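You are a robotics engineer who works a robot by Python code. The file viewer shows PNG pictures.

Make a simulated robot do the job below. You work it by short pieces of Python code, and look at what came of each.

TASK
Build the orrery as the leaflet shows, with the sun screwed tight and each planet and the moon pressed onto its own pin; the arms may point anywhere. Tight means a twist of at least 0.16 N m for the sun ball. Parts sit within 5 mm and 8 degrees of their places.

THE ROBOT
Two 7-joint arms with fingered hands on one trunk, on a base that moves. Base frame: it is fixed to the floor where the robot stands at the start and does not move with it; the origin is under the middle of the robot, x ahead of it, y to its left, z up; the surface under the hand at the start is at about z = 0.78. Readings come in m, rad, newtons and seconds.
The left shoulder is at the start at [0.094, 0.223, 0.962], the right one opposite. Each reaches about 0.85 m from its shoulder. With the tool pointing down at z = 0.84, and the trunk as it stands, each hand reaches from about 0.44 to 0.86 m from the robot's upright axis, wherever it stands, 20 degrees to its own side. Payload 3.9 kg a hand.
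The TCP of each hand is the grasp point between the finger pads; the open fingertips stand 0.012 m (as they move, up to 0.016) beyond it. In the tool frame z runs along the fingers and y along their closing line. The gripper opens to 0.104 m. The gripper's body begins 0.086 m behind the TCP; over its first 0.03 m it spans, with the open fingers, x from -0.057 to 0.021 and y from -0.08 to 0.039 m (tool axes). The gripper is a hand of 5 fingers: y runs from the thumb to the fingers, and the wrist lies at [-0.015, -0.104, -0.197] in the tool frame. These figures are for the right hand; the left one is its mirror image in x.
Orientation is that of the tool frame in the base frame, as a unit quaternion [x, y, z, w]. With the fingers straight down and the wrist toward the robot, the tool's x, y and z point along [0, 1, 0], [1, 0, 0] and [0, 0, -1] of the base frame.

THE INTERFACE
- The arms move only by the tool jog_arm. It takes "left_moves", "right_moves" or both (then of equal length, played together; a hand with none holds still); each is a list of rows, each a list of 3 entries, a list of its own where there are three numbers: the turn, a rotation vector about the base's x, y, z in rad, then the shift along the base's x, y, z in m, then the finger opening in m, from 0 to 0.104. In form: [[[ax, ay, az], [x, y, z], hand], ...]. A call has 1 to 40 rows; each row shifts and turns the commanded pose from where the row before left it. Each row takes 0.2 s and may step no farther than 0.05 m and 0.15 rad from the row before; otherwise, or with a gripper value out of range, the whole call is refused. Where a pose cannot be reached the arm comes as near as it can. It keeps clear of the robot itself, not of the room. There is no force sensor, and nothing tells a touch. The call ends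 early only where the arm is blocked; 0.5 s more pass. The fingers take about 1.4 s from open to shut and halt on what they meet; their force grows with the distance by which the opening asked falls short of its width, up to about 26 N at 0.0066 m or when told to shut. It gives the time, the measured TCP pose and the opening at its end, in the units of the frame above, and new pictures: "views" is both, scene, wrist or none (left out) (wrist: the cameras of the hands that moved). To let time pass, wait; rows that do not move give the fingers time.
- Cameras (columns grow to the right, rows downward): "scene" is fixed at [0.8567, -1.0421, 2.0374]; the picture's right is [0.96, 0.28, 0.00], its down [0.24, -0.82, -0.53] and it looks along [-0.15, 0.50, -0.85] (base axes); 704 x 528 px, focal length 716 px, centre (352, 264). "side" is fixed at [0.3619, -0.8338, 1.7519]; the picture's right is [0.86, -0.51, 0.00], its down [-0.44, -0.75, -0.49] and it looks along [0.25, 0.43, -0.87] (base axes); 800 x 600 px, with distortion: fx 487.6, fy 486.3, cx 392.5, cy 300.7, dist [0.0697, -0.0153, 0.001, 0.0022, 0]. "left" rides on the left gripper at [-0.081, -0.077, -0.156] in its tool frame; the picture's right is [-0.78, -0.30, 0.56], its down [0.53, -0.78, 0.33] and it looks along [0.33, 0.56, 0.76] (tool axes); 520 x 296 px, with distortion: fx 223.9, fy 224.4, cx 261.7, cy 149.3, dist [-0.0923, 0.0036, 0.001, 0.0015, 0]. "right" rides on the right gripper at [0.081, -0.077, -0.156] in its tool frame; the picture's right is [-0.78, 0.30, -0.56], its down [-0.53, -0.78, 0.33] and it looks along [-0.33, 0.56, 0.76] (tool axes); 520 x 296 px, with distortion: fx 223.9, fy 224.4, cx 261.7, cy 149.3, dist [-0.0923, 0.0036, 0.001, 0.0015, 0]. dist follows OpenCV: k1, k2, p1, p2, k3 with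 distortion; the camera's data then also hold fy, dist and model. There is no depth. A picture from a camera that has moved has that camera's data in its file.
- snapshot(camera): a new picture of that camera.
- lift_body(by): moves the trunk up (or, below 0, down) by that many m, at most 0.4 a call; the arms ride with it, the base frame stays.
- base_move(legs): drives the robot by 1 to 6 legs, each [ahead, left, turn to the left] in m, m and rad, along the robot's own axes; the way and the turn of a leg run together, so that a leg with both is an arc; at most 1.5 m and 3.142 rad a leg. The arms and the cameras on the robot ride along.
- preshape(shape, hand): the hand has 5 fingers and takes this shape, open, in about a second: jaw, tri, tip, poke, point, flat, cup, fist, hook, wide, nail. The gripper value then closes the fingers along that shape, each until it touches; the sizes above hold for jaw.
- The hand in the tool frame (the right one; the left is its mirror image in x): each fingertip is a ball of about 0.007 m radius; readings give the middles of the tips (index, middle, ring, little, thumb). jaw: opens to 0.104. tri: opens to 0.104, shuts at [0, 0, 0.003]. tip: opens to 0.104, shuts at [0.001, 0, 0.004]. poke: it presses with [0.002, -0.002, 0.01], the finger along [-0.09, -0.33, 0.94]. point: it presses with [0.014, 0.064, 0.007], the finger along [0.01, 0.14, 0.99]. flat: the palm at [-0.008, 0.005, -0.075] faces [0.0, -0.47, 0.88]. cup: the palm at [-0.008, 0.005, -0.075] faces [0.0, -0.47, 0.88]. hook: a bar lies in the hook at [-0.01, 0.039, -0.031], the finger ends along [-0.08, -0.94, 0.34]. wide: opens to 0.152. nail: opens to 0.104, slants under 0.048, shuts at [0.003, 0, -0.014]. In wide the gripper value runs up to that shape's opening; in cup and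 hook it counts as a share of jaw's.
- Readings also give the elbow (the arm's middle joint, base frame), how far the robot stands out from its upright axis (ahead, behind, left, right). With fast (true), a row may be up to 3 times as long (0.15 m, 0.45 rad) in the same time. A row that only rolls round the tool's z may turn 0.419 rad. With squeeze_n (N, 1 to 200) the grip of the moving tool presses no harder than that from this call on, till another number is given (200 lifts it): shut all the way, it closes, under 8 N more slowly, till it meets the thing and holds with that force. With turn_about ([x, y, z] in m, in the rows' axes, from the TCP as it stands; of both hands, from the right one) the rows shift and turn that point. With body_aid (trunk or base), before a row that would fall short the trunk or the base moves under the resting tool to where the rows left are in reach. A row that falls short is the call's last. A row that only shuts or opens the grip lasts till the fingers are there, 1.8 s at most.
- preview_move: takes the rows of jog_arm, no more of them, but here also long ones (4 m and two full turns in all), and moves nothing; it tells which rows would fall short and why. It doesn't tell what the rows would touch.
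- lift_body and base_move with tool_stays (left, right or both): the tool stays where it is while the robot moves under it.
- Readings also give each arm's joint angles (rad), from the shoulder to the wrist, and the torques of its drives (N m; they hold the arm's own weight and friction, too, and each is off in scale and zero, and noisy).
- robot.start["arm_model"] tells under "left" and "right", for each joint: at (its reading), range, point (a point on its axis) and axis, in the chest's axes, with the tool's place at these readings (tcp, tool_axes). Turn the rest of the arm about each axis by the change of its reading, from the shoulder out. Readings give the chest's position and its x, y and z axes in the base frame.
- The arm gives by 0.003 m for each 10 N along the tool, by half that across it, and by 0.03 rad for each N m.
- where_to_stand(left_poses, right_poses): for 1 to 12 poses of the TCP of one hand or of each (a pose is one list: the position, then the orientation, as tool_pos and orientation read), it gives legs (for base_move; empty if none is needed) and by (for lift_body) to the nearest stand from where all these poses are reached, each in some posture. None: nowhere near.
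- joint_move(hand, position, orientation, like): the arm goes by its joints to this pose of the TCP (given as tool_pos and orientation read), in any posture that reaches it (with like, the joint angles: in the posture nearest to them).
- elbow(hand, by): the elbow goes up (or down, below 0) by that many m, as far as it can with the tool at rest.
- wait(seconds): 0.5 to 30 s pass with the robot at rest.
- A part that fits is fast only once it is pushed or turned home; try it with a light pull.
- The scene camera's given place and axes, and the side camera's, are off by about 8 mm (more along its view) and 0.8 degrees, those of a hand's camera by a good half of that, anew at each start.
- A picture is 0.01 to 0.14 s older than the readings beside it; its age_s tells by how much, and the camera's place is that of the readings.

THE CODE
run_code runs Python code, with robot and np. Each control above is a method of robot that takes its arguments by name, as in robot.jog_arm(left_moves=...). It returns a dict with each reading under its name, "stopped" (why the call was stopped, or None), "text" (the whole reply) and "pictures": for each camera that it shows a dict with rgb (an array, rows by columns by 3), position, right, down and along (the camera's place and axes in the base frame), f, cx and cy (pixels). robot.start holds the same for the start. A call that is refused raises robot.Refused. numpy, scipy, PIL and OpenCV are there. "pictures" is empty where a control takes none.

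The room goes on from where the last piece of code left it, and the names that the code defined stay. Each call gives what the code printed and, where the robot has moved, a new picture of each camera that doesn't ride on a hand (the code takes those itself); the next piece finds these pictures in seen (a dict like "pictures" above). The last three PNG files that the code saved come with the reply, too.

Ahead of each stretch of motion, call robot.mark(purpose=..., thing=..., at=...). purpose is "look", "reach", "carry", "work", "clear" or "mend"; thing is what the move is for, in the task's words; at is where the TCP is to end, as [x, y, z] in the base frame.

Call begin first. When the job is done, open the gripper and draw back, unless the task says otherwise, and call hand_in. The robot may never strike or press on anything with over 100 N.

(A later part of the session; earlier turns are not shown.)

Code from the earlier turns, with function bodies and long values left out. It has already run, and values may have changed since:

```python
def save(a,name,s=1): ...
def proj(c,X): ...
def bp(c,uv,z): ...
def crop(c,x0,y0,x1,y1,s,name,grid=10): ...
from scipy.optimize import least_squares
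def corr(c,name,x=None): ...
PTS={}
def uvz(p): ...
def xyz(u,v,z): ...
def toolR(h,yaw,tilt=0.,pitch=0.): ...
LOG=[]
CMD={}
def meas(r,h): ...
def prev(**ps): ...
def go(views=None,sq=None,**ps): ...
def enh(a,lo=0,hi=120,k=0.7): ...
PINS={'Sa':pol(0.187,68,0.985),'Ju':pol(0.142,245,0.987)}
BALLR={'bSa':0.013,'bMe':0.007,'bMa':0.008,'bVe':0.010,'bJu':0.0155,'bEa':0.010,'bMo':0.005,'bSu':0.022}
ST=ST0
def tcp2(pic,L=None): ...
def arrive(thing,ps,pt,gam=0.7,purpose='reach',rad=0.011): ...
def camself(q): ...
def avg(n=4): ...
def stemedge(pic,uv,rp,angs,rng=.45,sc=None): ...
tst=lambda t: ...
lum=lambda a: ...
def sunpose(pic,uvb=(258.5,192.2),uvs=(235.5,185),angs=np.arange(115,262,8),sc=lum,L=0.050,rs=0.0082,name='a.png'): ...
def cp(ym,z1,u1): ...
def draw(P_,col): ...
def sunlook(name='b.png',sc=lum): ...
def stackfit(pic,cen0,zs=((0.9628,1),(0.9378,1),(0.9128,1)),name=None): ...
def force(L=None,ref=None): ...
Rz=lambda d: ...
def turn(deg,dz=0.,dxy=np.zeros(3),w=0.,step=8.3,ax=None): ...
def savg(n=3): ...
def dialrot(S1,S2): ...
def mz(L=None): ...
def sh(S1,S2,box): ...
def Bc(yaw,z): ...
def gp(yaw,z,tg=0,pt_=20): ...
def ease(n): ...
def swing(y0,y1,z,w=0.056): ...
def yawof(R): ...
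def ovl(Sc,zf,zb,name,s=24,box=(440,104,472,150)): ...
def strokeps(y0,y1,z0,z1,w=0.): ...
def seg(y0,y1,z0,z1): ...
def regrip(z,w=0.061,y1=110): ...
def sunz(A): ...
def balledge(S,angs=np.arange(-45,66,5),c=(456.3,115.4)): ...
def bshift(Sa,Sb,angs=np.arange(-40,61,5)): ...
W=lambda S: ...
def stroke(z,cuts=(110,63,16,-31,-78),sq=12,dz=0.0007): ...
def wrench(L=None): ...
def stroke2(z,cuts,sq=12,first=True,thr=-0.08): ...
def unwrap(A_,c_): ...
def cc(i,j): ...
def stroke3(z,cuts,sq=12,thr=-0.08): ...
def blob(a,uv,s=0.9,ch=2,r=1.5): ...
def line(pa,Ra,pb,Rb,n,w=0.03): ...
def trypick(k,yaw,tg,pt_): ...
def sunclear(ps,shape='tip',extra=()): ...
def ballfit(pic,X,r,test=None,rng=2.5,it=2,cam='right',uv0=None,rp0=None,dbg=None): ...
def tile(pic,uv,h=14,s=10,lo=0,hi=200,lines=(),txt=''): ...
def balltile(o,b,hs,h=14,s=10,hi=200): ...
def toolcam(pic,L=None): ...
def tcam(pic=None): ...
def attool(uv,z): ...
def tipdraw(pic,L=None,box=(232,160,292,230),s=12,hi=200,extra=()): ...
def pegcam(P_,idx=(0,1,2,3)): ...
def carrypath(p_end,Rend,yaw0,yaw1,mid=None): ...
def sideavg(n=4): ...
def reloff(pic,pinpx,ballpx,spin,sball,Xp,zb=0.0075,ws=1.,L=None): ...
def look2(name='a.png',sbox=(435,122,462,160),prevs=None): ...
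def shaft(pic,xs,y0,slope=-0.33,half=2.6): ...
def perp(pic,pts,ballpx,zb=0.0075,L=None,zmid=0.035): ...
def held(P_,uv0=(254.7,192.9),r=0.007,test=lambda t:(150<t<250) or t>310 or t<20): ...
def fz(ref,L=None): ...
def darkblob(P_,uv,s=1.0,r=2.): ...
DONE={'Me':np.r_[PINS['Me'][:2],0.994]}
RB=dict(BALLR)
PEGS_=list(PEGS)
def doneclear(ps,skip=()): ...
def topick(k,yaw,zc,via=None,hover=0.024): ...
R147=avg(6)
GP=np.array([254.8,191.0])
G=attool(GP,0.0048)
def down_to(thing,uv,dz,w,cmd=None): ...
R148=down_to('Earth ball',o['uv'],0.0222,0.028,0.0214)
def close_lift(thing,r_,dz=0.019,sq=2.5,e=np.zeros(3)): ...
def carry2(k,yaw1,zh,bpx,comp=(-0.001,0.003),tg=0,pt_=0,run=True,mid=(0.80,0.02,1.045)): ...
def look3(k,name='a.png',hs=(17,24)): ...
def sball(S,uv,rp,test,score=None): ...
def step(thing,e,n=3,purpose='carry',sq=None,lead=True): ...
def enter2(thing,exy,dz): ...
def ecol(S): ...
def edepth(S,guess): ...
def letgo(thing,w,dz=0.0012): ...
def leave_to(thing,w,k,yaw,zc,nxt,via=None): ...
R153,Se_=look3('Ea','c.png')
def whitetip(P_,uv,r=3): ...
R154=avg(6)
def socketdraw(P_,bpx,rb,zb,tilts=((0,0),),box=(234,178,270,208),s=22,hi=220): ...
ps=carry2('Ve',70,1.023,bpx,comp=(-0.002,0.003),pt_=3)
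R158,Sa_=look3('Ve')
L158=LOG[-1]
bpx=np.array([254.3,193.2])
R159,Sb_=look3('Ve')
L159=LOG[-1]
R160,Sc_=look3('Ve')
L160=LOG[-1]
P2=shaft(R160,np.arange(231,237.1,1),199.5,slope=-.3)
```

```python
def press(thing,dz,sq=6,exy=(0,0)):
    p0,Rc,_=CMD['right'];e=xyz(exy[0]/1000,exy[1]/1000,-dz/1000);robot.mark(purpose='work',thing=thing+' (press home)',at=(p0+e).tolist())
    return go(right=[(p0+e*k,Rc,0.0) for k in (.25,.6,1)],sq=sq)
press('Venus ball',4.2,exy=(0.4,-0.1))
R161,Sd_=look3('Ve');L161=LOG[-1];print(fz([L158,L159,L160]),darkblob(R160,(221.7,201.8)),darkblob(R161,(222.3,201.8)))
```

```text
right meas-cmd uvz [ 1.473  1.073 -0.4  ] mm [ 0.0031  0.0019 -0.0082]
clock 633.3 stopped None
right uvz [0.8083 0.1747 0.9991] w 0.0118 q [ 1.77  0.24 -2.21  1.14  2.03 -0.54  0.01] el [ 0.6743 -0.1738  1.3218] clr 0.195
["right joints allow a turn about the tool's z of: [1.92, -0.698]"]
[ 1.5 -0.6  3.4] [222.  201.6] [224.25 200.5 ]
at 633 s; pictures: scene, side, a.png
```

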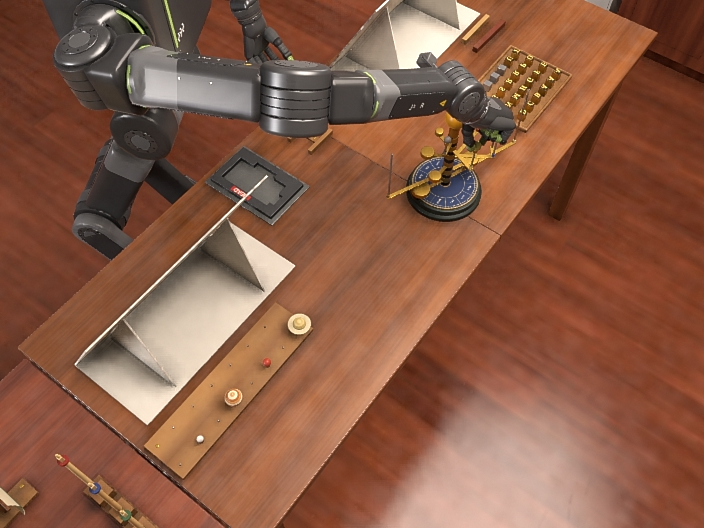

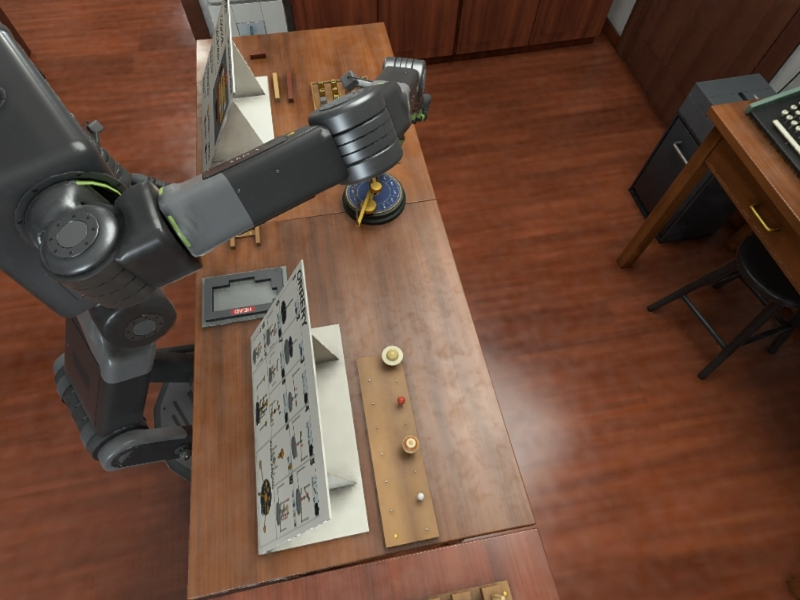

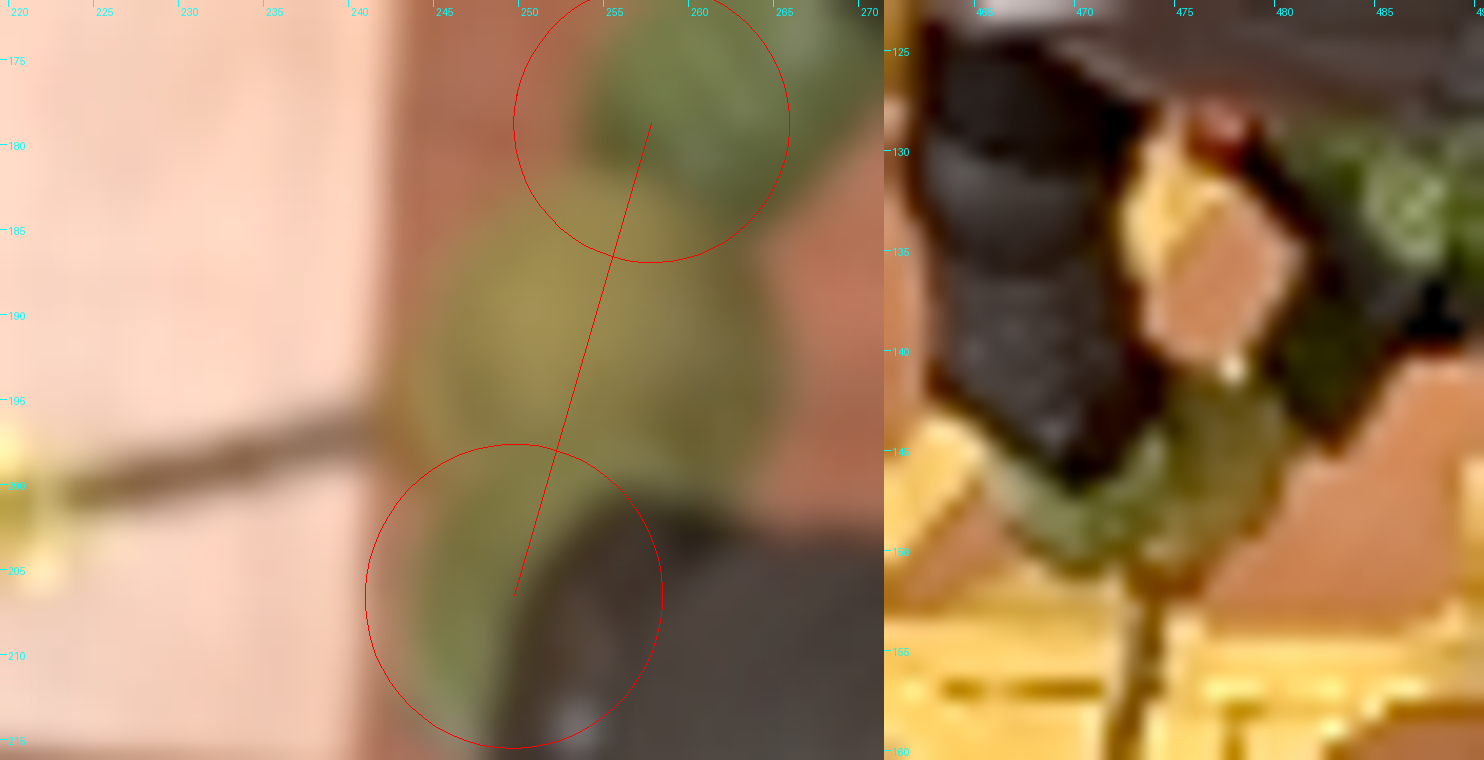

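```python
step('Venus ball (light pull to try the fit)',(-0.6,0.2,7.6),n=3,purpose='work',sq=6)
R162,Se_=look3('Ve');L162=LOG[-1];print(fz([L158,L159,L160]),force(ref=L160).round(2),darkblob(R162,(221.7,201.8)))
save(np.hstack([np.array(crop(enh(S,20,230),462,132,486,170,16,None,grid=5)) for S in (Sb_,Sc_,Sd_,Se_)]),'b.png')
```

```text
right meas-cmd uvz [ 0.1246  1.5464 -2.3   ] mm [ 0.0011  0.0019 -0.0063]
clock 634.5 stopped None
right uvz [0.8064 0.1754 1.0048] w 0.0115 q [ 1.78  0.25 -2.21  1.14  2.03 -0.55  0.01] el [ 0.6762 -0.1772  1.3221] clr 0.197
["right joints allow a turn about the tool's z of: [1.92, -0.698]"]
[-0.5  0.6 -2. ] [ 1.65  0.48  0.19 -0.47 -0.15  0.13  0.02] [222.3 203.1]
at 634 s; pictures: scene, side, a.png, b.png
```

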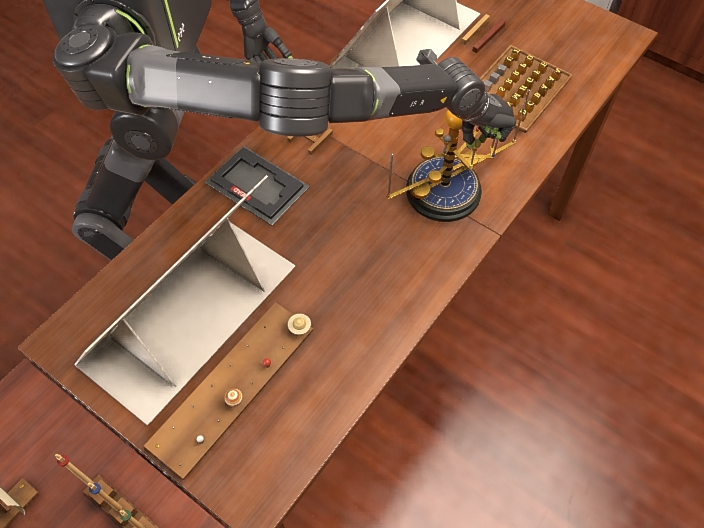

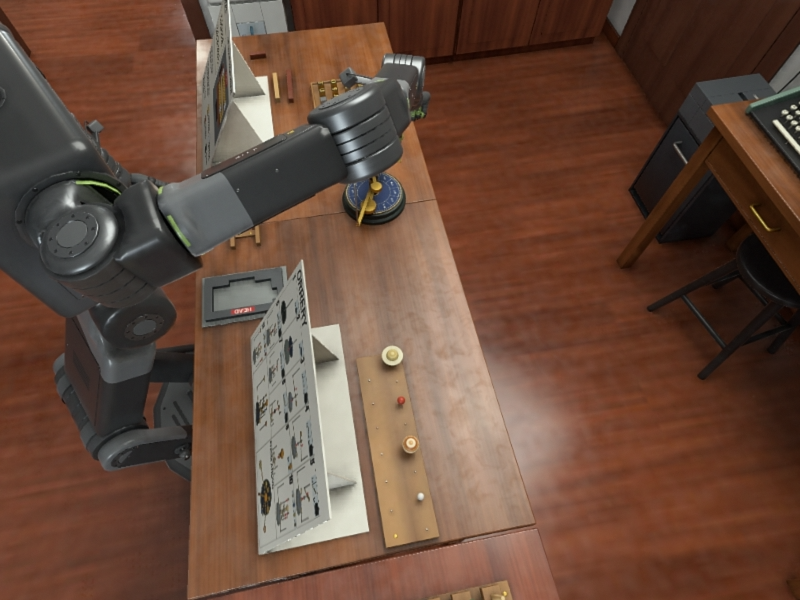

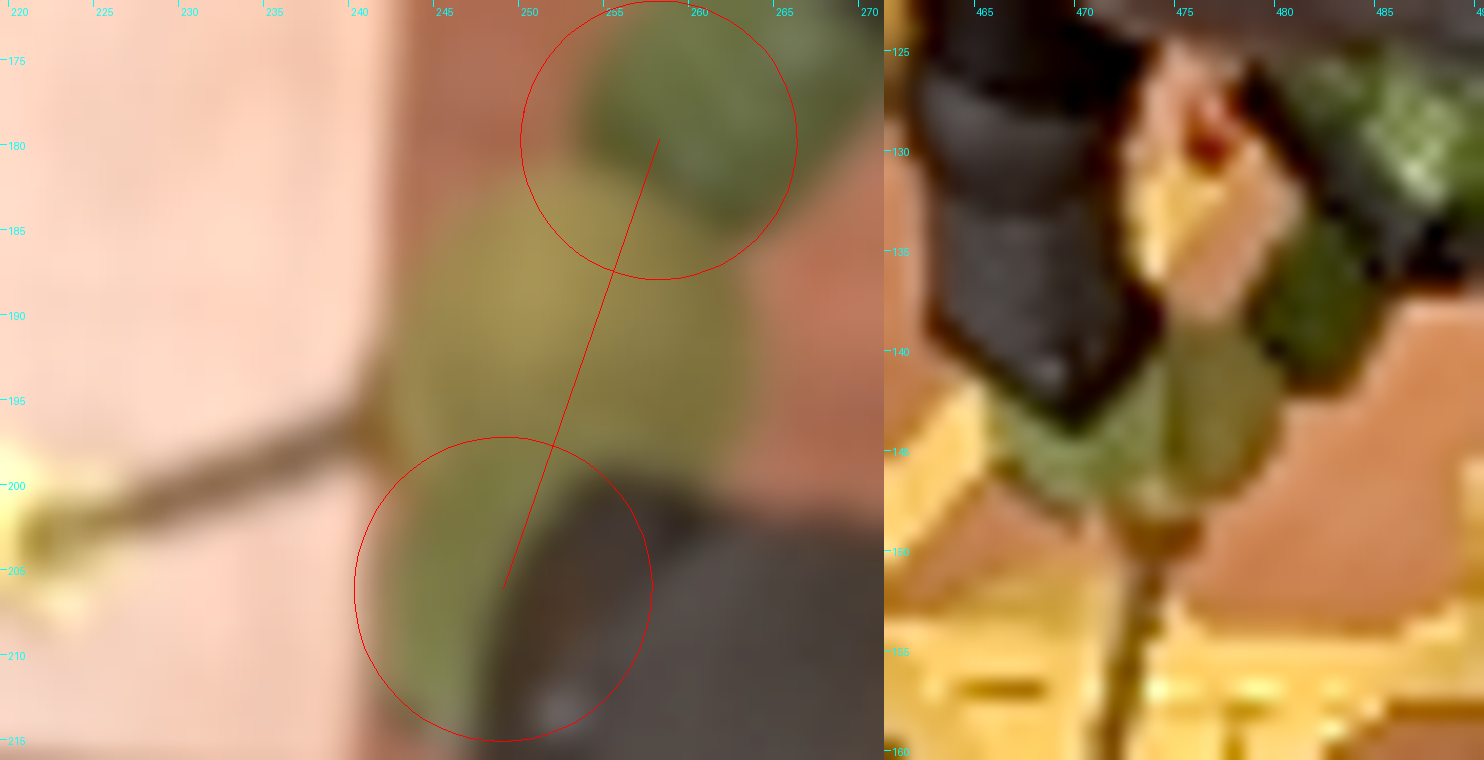

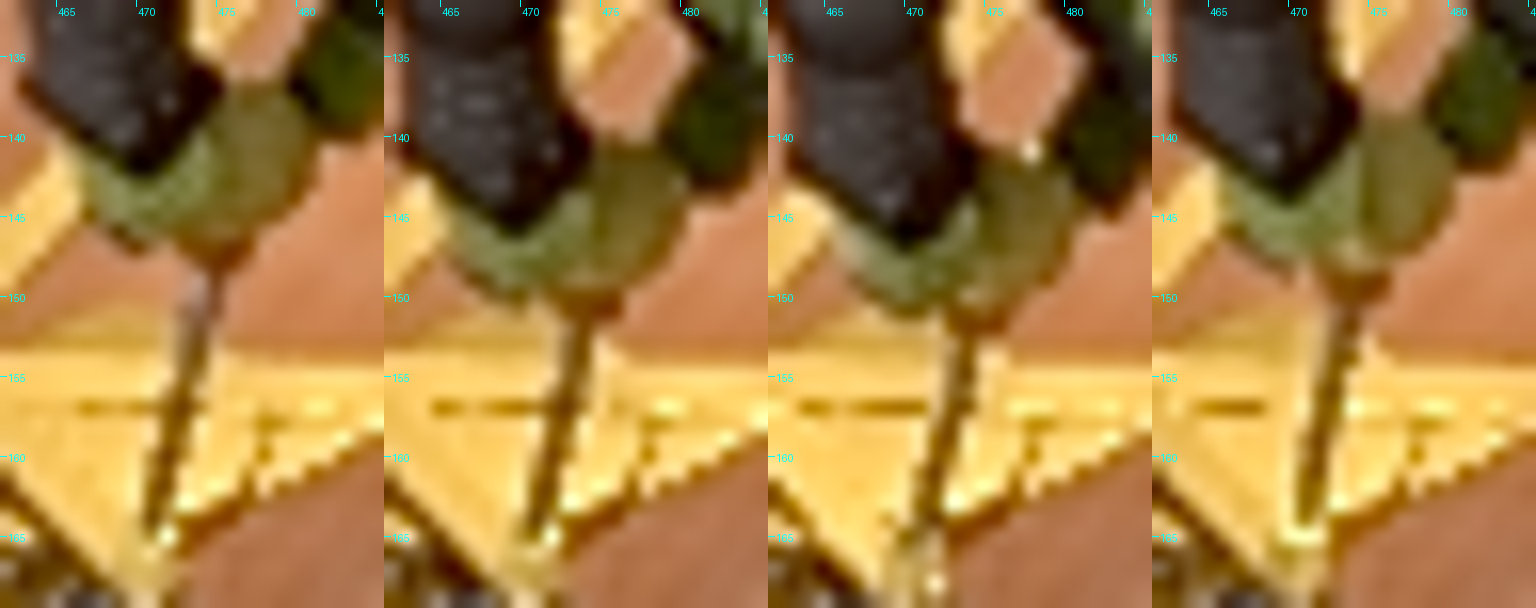

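```python
DONE['Ve']=np.r_[PINS['Ve'][:2],0.9965]
def letgo(thing,w,dz=-0.002):
    p0,Rc,_=CMD['right'];robot.mark(purpose='clear',thing=thing,at=(p0+[0,0,.026]).tolist())
    return [(p0+[0,0,dz],Rc,0.0),(p0+[0,0,dz],Rc,w),(p0+[0,0,.004],Rc,w),(p0+[0,0,.013],Rc,w),(p0+[0,0,.026],Rc,w)]
ps1,ps2=leave_to('Venus ball',0.030,'bMo',136,0.8105,'Moon ball')
prev(right=ps1+ps2)
r=go(right=ps1,sq=2.5);R163,Sf_=look3('Ve','c.png')
pic=arrive('Moon ball',ps2,PTS['bMo'],rad=0.006);R164=avg(6);L164=LOG[-1];Sx=savg(8)
crop(enh(Sx,20,230),425,95,510,180,12,'c.png')
print(pegcam(R164,(4,5)),corr(R164,'right')['position'][2],CMD['right'][0][2])
o=ballfit(R164,PTS['bMo'],0.006,rng=3.5);print(o['uv'],o['n'],o['al']*224)
```

```text
21 cl 0.096 q6 0.58 cam 0.084 [ 1.35  1.3  -2.52  0.82  2.77 -1.4  -2.87] pins 0.043 done 0.028 (0.0213, 'bMo', 0, 20)
every row is in reach
right fingertips at the last pose, as now bent (base frame): [[0.481, -0.732, 0.829], [0.496, -0.741, 0.892], [0.512, -0.735, 0.899], [0.523, -0.731, 0.904], [0.492, -0.756, 0.83]]
right meas-cmd uvz [ 0.8928  2.3586 -0.6   ] mm [ 0.0011  0.0019 -0.0063]
clock 636.7 stopped None
right uvz [0.8072 0.1762 1.0325] w 0.0304 q [ 1.82  0.26 -2.18  1.16  2.03 -0.6   0.02] el [ 0.6763 -0.1809  1.3402] clr 0.203
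["right joints allow a turn about the tool's z of: [1.92, -0.698]"]
21 cl 0.096 minq6 0.59 [ 1.34  1.3  -2.5   0.83  2.76 -1.4  -2.87]
right meas-cmd uvz [1.443  3.3721 1.7   ] mm [-0.0022  0.0034 -0.0055]
clock 641.9 stopped None
right uvz [ 0.7119 -0.5289  0.8362] w 0.0254 q [ 1.12  1.38 -2.07  0.87  2.53 -1.42 -2.75] el [ 0.5756 -0.5179  1.226 ] clr 0.087
["right joints allow a turn about the tool's z of: [0.698, -0.524]"]
[ 0.07  0.14 -0.9   1.17 -0.39  0.37 -0.12] tcp2 [ 0.7116 -0.5296  0.8361]
(array([ 0.7139, -0.6383,  0.9885]), array([ 0.8022, -0.6286, -0.4001]), array([ 0.,  0., -0., -0.])) 0.9889038317987602 0.8345
[237.9661 195.7543] 40 6.032434362977193
at 642 s; pictures: scene, side, a.png, b.png, c.png
```

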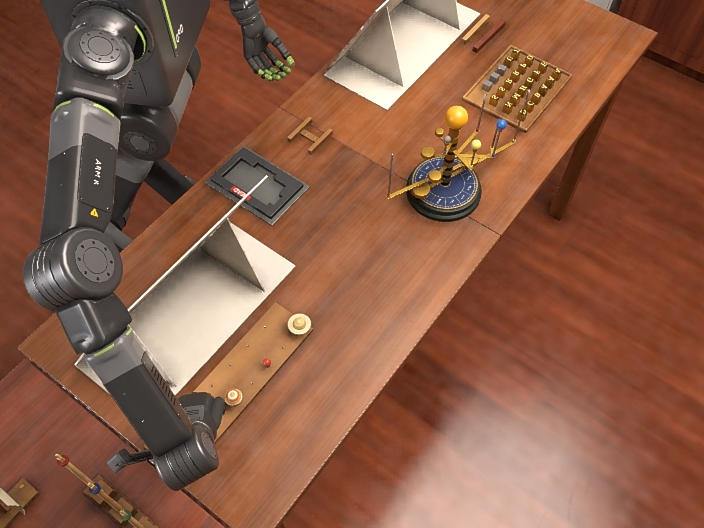

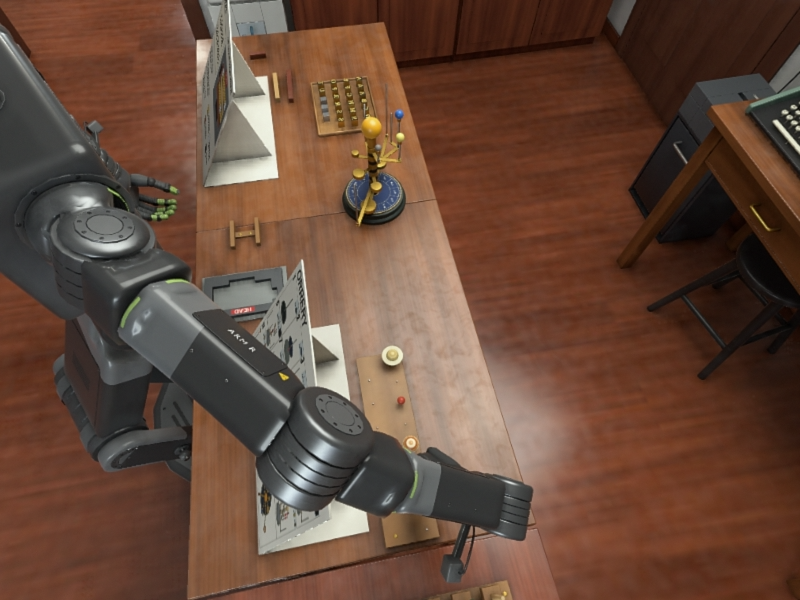

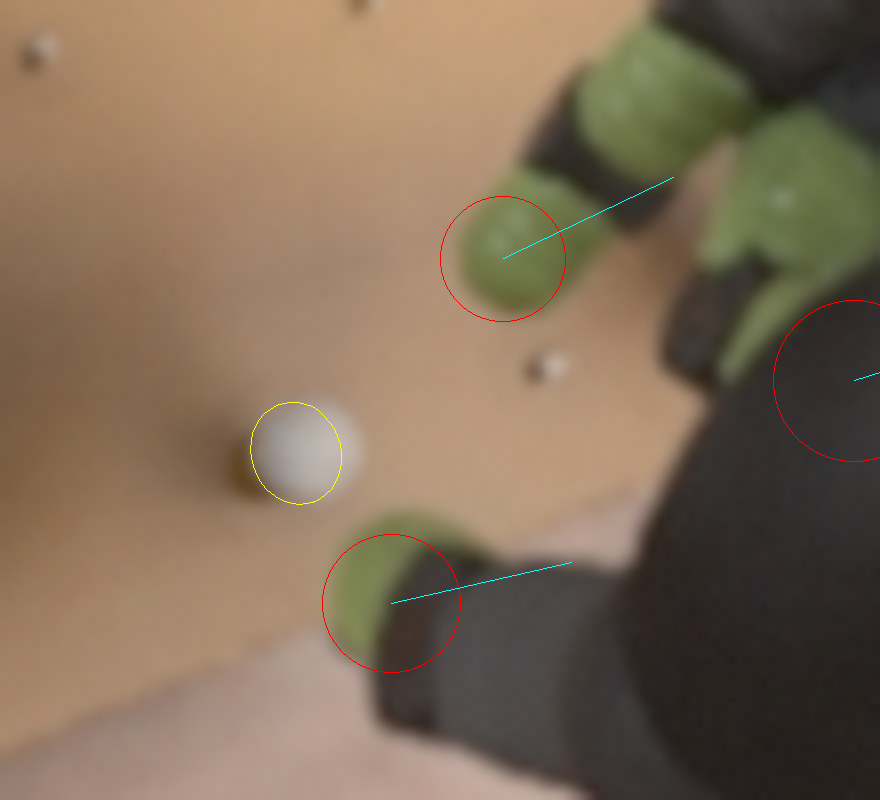

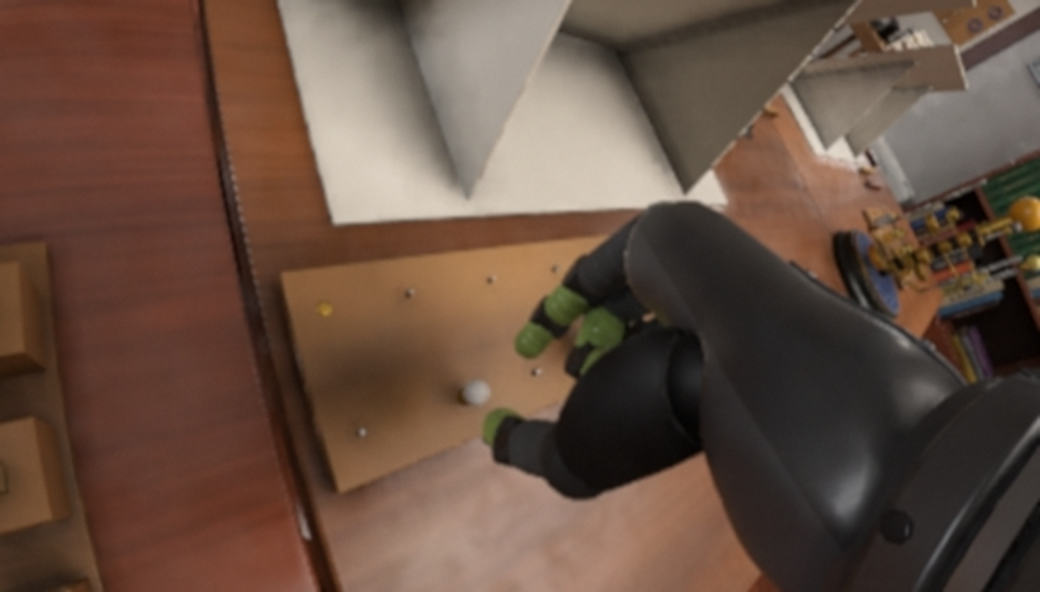

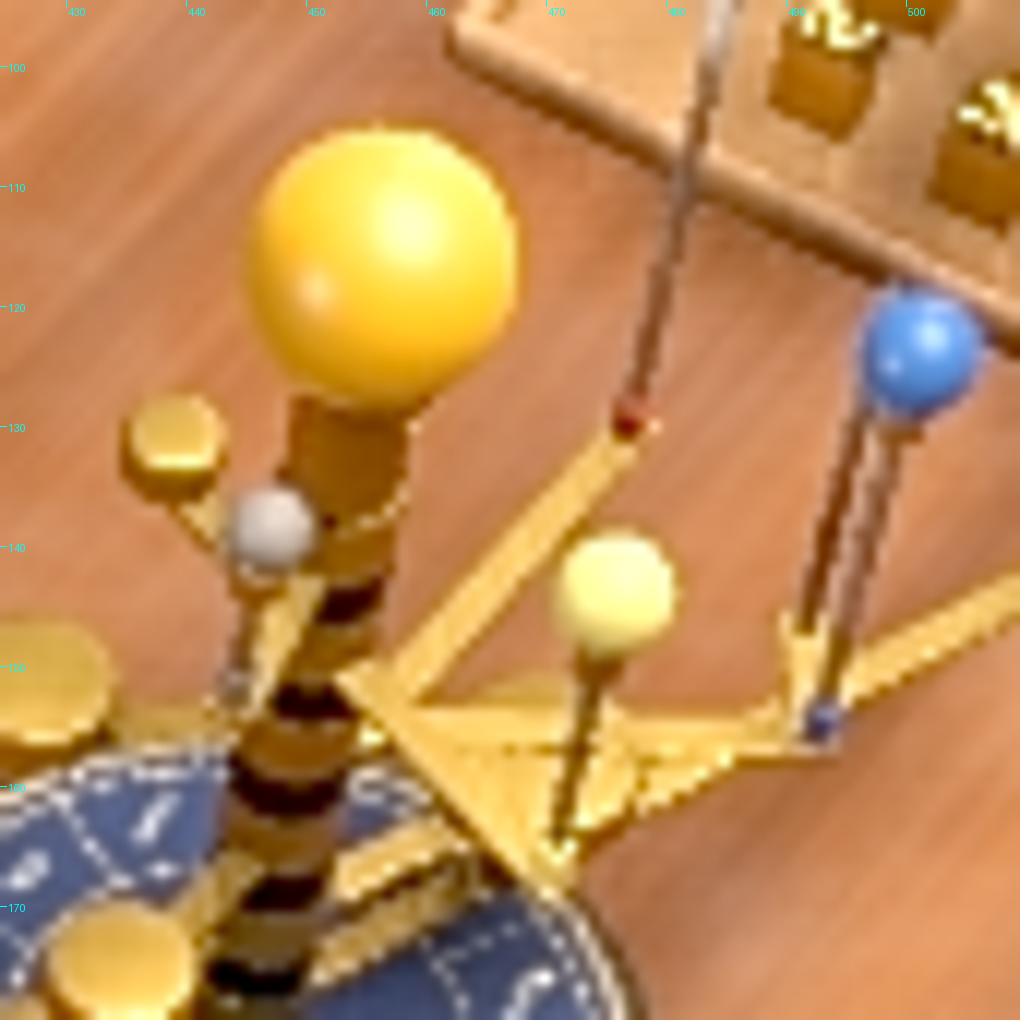

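```python
def pegbp(P_,idx,uv):
    c=corr(P_,'right');c['position']=xyz(*pegcam(P_,idx)[0]);return bp(c,blob(P_['rgb'],uv,r=2),0.797)
PEGS=list(PEGS_)+[pegbp(R154,(2,3,4,5),(130.5,208.3)),pegbp(R147,(3,4,5),(121.3,217.6))];print([uvz(x) for x in PEGS[-2:]])
print(pegcam(R164,(3,4,5,6,7)),pegcam(R148,(3,4,5,7)),pegcam(R147,(3,4,5,7)))
zc=pegcam(R164,(3,4,5,6,7))[0][2];dz=zc-0.9598;print(dz)
R165=down_to('Moon ball',o['uv'],dz,0.021,dz-0.0006);L165=LOG[-1];print(pegcam(R165,(4,5,7)))
p,R=meas(ST,'right');o=ballfit(R165,p+R@G,0.006,rng=3,uv0=GP);eo=attool(o['uv'],0.0048)-G;print(o['uv'],o['n'],eo*1000,o['al']*224)
save(tipdraw(R165,extra=[(o['pts'],(0,255,255))]),'a.png')
```

```text
[array([ 0.7104, -0.4862,  0.797 ]), array([ 0.7096, -0.5835,  0.797 ])]
(array([ 0.7127, -0.6365,  0.985 ]), array([-0.3174,  1.214 , -3.9278]), array([-2.3, -0.7,  0.6, -0.1, -0.1,  0. ,  1.3,  0.4,  0.1,  0.2])) (array([ 0.7239, -0.5916,  0.9639]), array([-0.0696,  0.8964, -1.4984]), array([-0.3, -0.3,  0.3,  0.2,  0.2,  0.1, -0.2, -0. ])) (array([ 0.7264, -0.5926,  0.9868]), array([ 0.3193, -0.4429,  0.3591]), array([ 0. , -0.6, -0.1,  0.1,  0. ,  0.4, -0. , -0. ]))
0.02517603928668155
[ -1.1878  -2.2236 -24.576 ]
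right meas-cmd uvz [2.1805 2.4514 0.776 ] mm [-0.0022  0.0034 -0.0055]
clock 643.0 stopped None
right uvz [ 0.7114 -0.532   0.8107] w 0.0204 q [ 0.96  1.31 -1.98  0.77  2.58 -1.42 -2.81] el [ 0.5849 -0.5079  1.2059] clr 0.070
["right joints allow a turn about the tool's z of: [0.524, -0.524]"]
[0.0002, 0.0171, 0.0039] [-0.0005, -0.0183, 0.0033] cam z 0.9607
(array([ 0.7094, -0.6357,  0.9543]), array([-1.6008,  4.9339, -6.3698]), array([ 0.7,  0.6,  0.5,  0.1, -0.9, -0.5]))
[255.7437 191.1153] 49 [-0.8703  0.3559  0.    ] 6.801319927648925
at 643 s; pictures: scene, side, a.png
```

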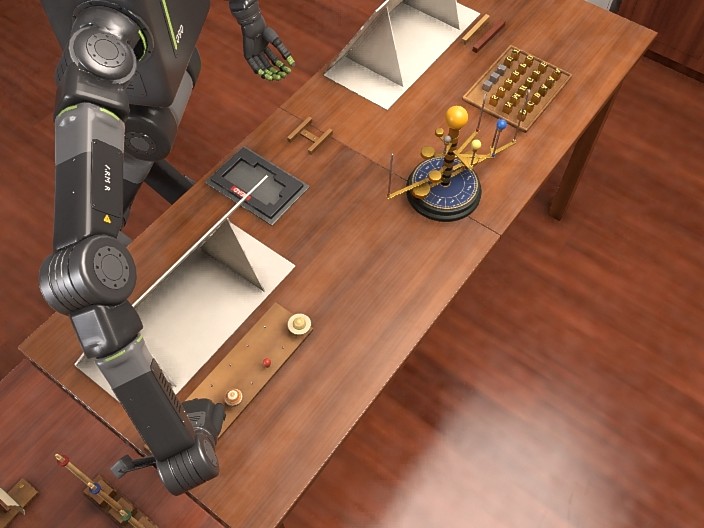

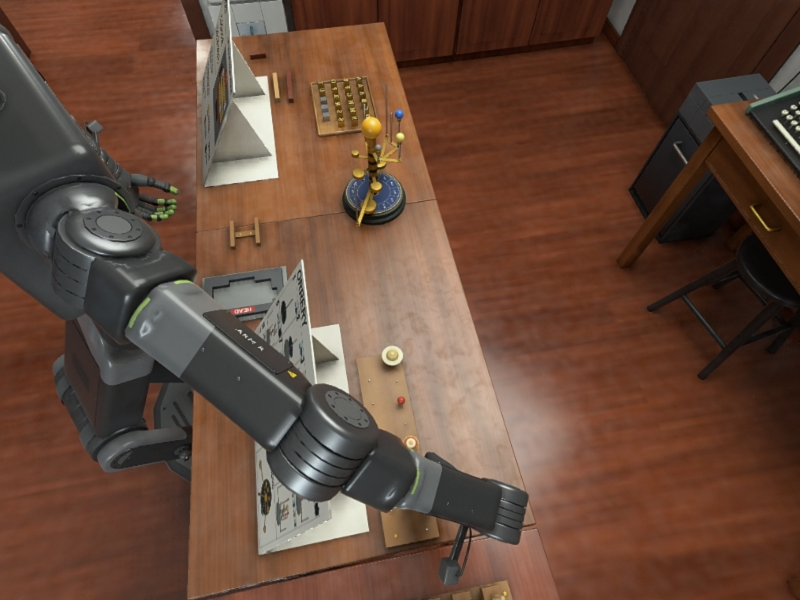

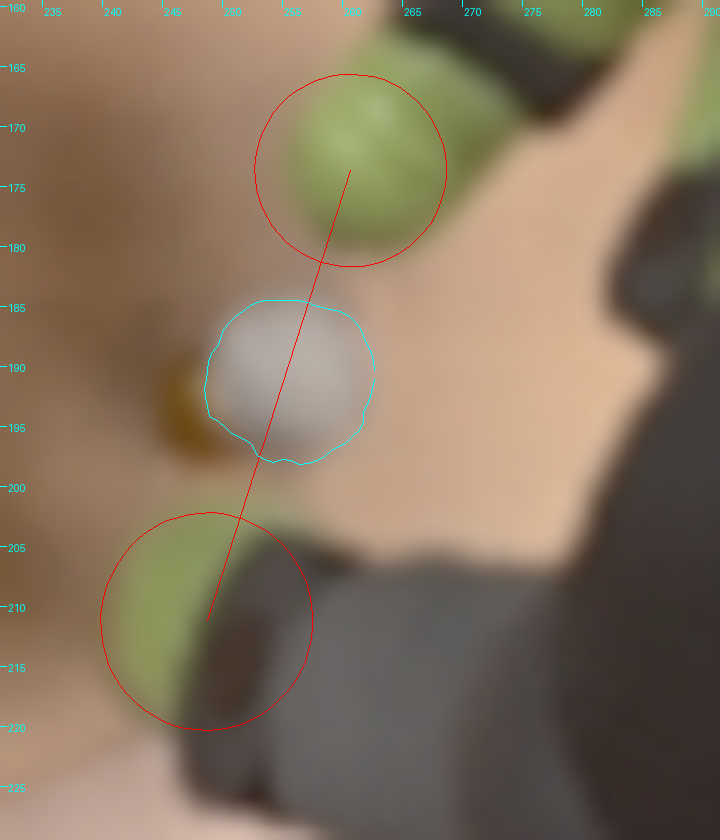

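```python
def pegfind(P_,uv,r=4):
    a=P_['rgb'].astype(float);s=a[...,2]-0.55*a[...,0];return blob(s[...,None],uv,s=1.0,ch=0,r=r)
def pegcam2(P_,idx,showt=None):
    c=corr(P_,'right');uvs=[pegfind(P_,proj(c,PEGS[i])[0]) for i in idx]
    def f(x):
        c2=dict(c);c2['position']=c['position']+x;return np.concatenate([proj(c2,PEGS[i])[0]-uv for i,uv in zip(idx,uvs)])
    s_=least_squares(f,np.zeros(3),x_scale=1e-3,loss='soft_l1',f_scale=.3)
    if showt is not None: showt.append(np.hstack([tile(P_,uv,8,10,hi=220,lines=[(np.array([uv-[.3,0],uv+[.3,0]]),(0,255,0))]) for uv in uvs]+[np.zeros((160,160*(5-len(uvs)),3),np.uint8)]))
    return uvz(c['position']+s_.x),(uvz(s_.x)*1000).round(1),s_.fun.round(1)
T_=[]
for nm,idx in (('R147',(3,4,5,7)),('R148',(3,4,5,7)),('R155',(2,3,4,5,6)),('R164',(3,4,5,6,7)),('R165',(4,5,7))): print(nm,pegcam2(globals()[nm],idx,T_))
save(np.vstack(T_),'a.png');save(R165['rgb'],'b.png',2)
```

```text
R147 (array([ 0.7266, -0.5925,  0.9872]), array([ 0.5, -0.3,  0.8]), array([ 0.5, -0.1, -0.1,  0.1, -0. ,  0.3, -0.1, -0.2]))
R148 (array([ 0.7243, -0.5916,  0.9653]), array([ 0.4,  0.8, -0.1]), array([ 0.1,  0. ,  0.2,  0.2, -0.1,  0.2, -0.1, -0.5]))
R155 (array([ 0.7311, -0.5008,  0.9662]), array([1.7, 0.2, 1. ]), array([ 0.1,  0.3,  0.2, -0. , -0.2, -0.1,  0. ,  0.1, -0. , -0.2]))
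R164 (array([ 0.7135, -0.6373,  0.9881]), array([ 0.4,  0.4, -0.8]), array([ 0.3, -0.1, -0. ,  0.2, -0.3,  0.2,  0.2,  0.1, -0. , -0.7]))
R165 (array([ 0.7113, -0.6379,  0.9597]), array([ 0.3,  2.8, -1. ]), array([ 0.1, -0.1, -0.5,  0.1,  0.1, -0. ]))
at 643 s; pictures: a.png, b.png
```

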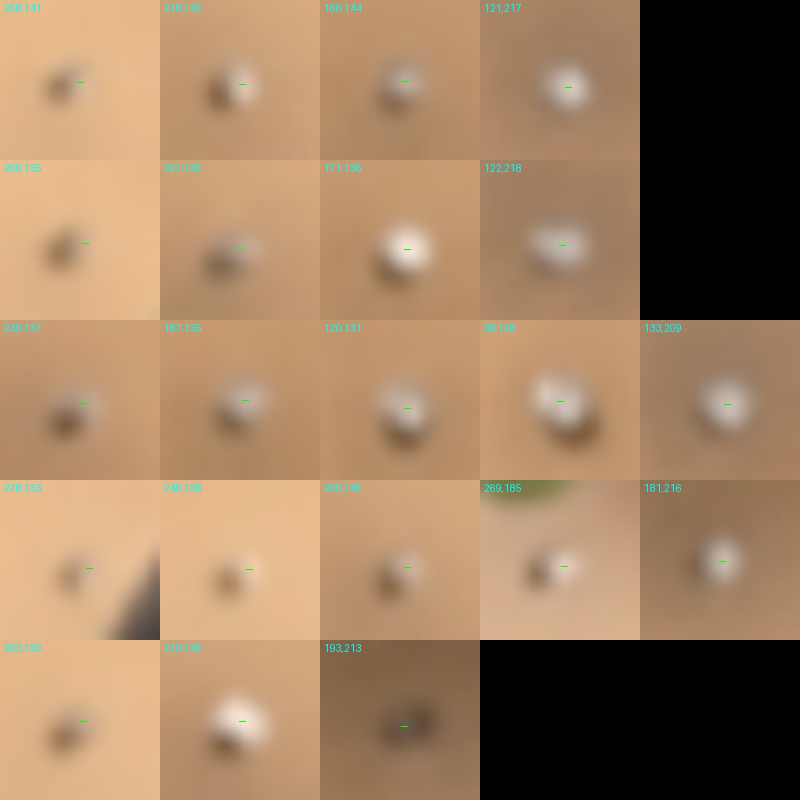

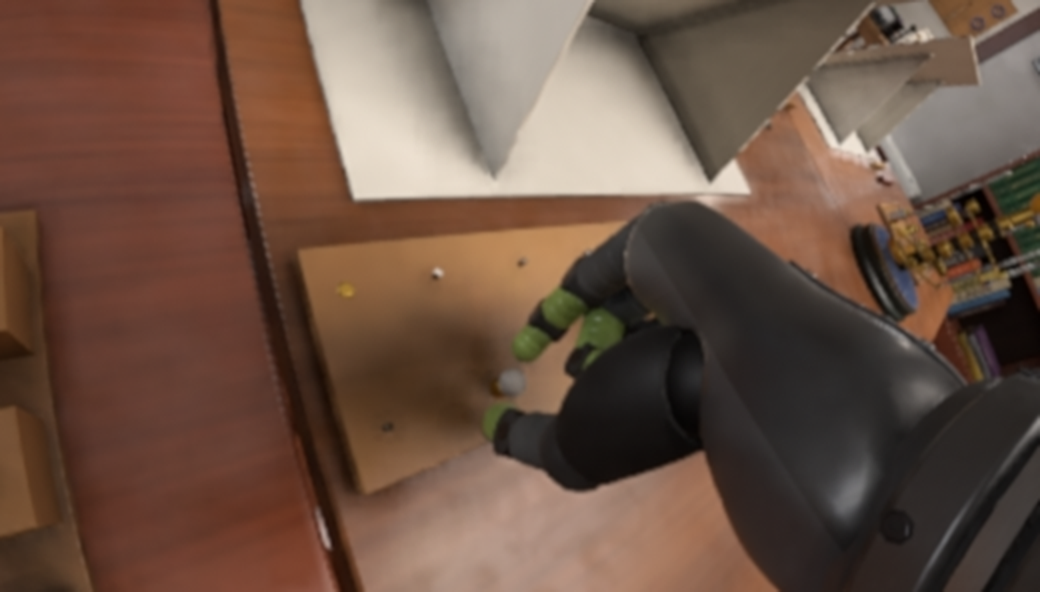

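```python
R166,bpx=close_lift('Moon ball',0.006,dz=0.018,e=np.array([-0.0005,0.0,0.0006]));L166=LOG[-1]
BALLR.pop('bMo')
save(socketdraw(R166,bpx,0.006,0.005,((0,0),(0,6))),'b.png')
E_=DONE['Ea'].copy();E_[:2]=(PINS['Ea'])[:2];DONE['Ea']=E_
for yaw in (10,25,36,50,60,70):
    Rg=toolR('right',yaw,0,0);pe=np.r_[(PINS['Mo']-Rg@G)[:2],0.9945];print(yaw,doneclear([(pe,Rg,0.008),(pe,Rg,0.020),(pe+[0,0,.01],Rg,0.020)]).round(4))
```

```text
right meas-cmd uvz [ 1.3722  1.6044 -0.424 ] mm [-0.0022  0.0034 -0.0055]
clock 644.5 stopped None
right uvz [ 0.711  -0.5325  0.8089] w 0.006 q [ 0.89  1.31 -1.86  0.76  2.54 -1.43 -2.8 ] el [ 0.5791 -0.5074  1.1997] clr 0.068
["right joints allow a turn about the tool's z of: [0.524, -0.524]"]
ball px [255.5  191.32] 21 6.95
right meas-cmd uvz [-0.0879  0.6463  0.176 ] mm [-0.0016  0.0061 -0.0036]
clock 645.9 stopped None
right uvz [ 0.7095 -0.5334  0.8275] w 0.0059 q [ 0.94  1.36 -1.85  0.83  2.48 -1.44 -2.75] el [ 0.5735 -0.5175  1.2168] clr 0.076
["right joints allow a turn about the tool's z of: [0.698, -0.524]"]
ball px [255.12 191.67] 26 7.07
[0.0014, 0.0094, 0.0044] [0.0004, -0.0121, 0.0037]
10 [0.0062 0.007  0.0068]
25 [0.0088 0.0105 0.0107]
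36 [0.01   0.0106 0.0131]
50 [0.0075 0.0096 0.0096]
60 [0.0056 0.0069 0.0069]
70 [0.0037 0.0041 0.0041]
at 646 s; pictures: scene, side, a.png, b.png
```

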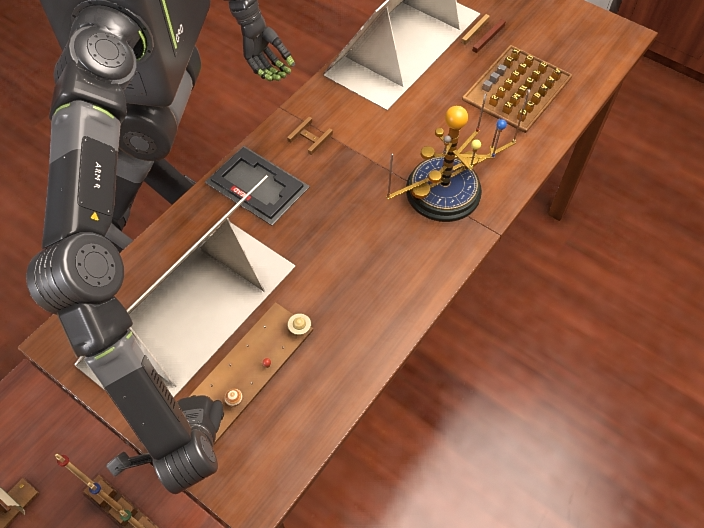

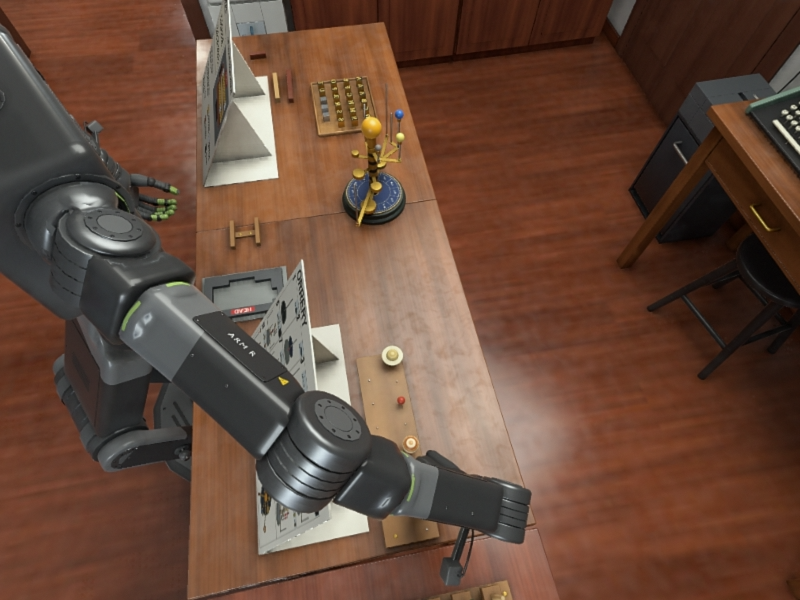

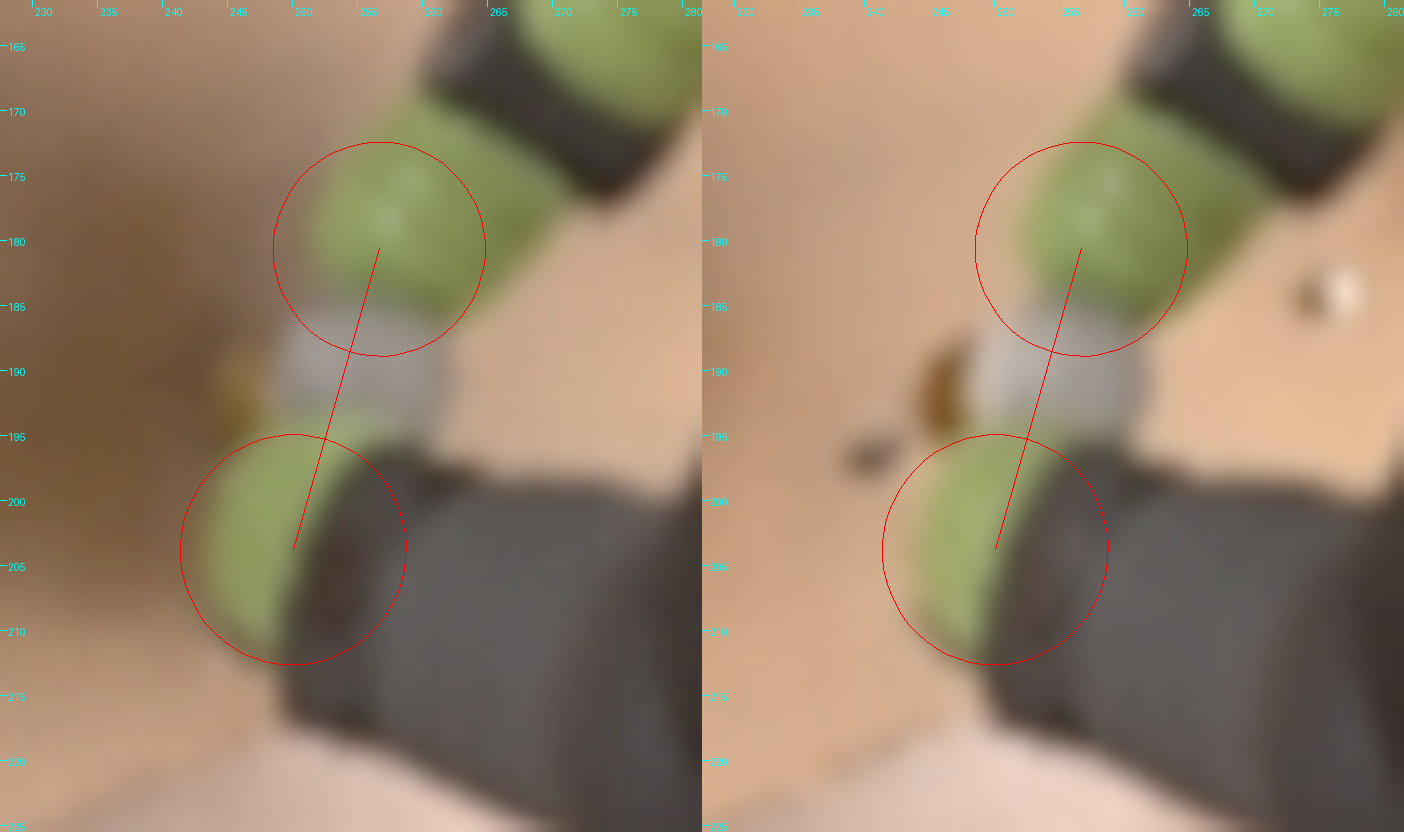

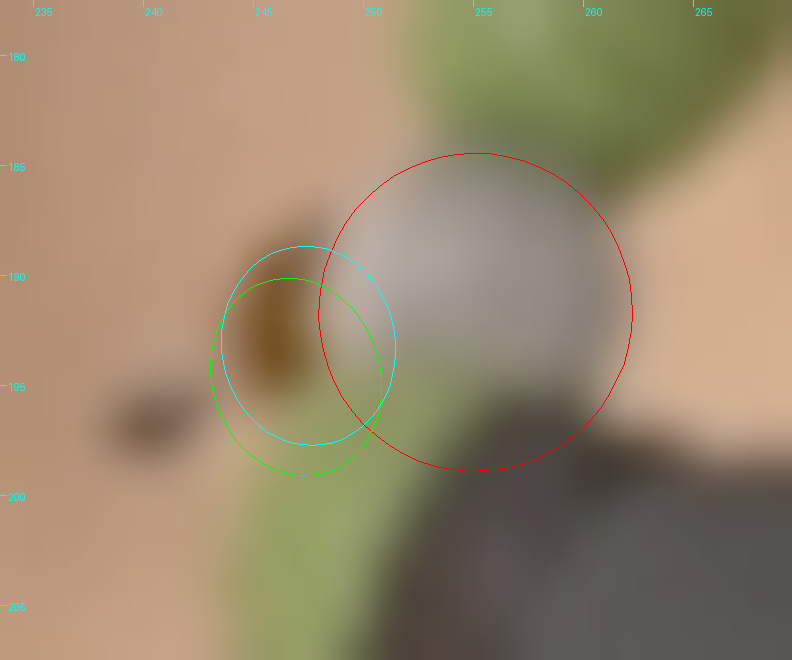

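```python
bpx=np.array([255.1,191.4])
# the Moon pin as last seen by the hand camera, and as moved since in the scene picture
print(uvz(PINS['Mo']),uvz(bp(corr(R153,'right'),(224.0,177.5),0.9875)))
PINS['Mo']=PINS['Mo']+xyz(0.002,-0.0008,0)
ps=carry2('Mo',42,1.018,bpx,comp=(-0.0015,0.003),pt_=7,mid=(0.81,0.03,1.05));prev(right=ps)
p_,R_,_=ps[-1];print(doneclear([(p_-[0,0,dz],R_,w) for dz in (0,.012,.024) for w in (0.008,0.02)]).round(4))
print('ball bottom to others',min(np.linalg.norm(p_+R_@G+[0,0,-.008]-X)-RB['b'+k]-0.008 for p_,R_,_ in ps for k,X in DONE.items()).round(3))
```

```text
[0.8011 0.2647 0.9884] [0.8021 0.2638 0.9875]
26 cl 0.082 q6 0.81 cam 0.08 [ 1.56 -0.09 -1.77  0.63  1.45 -0.98  0.56] pins 0.024 done 0.015 (0.0485, 'peg', 0, 0) jm 0.27
every row is in reach
right fingertips at the last pose, as now bent (base frame): [[0.856, -0.023, 1.012], [0.854, -0.035, 1.069], [0.858, -0.051, 1.077], [0.862, -0.062, 1.083], [0.836, -0.032, 1.015]]
[0.0118 0.0145 0.0053 0.0084 0.0043 0.0071]
ball bottom to others 0.003
at 646 s; pictures: scene, side
```

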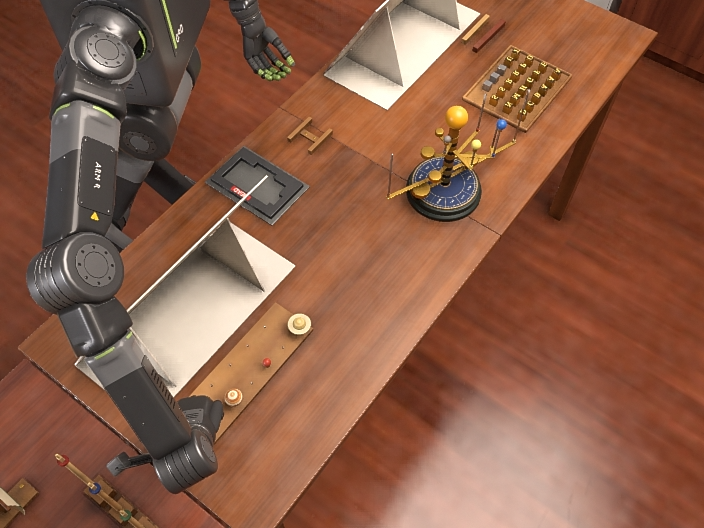

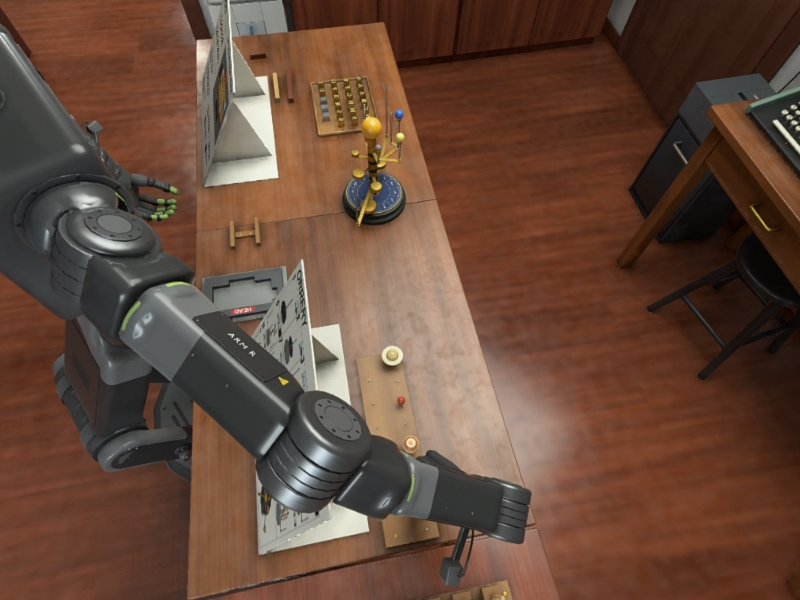

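```python
import inspect
s1=robot.snapshot(camera='scene')['pictures']['scene'];s2=robot.snapshot(camera='side')['pictures']['side'];s3=robot.snapshot(camera='right')['pictures']['right']
save(s1['rgb'],'a.png',2);save(s2['rgb'],'b.png',2);save(s3['rgb'],'c.png',2)
```

```text
at 646 s; pictures: a.png, b.png, c.png
```

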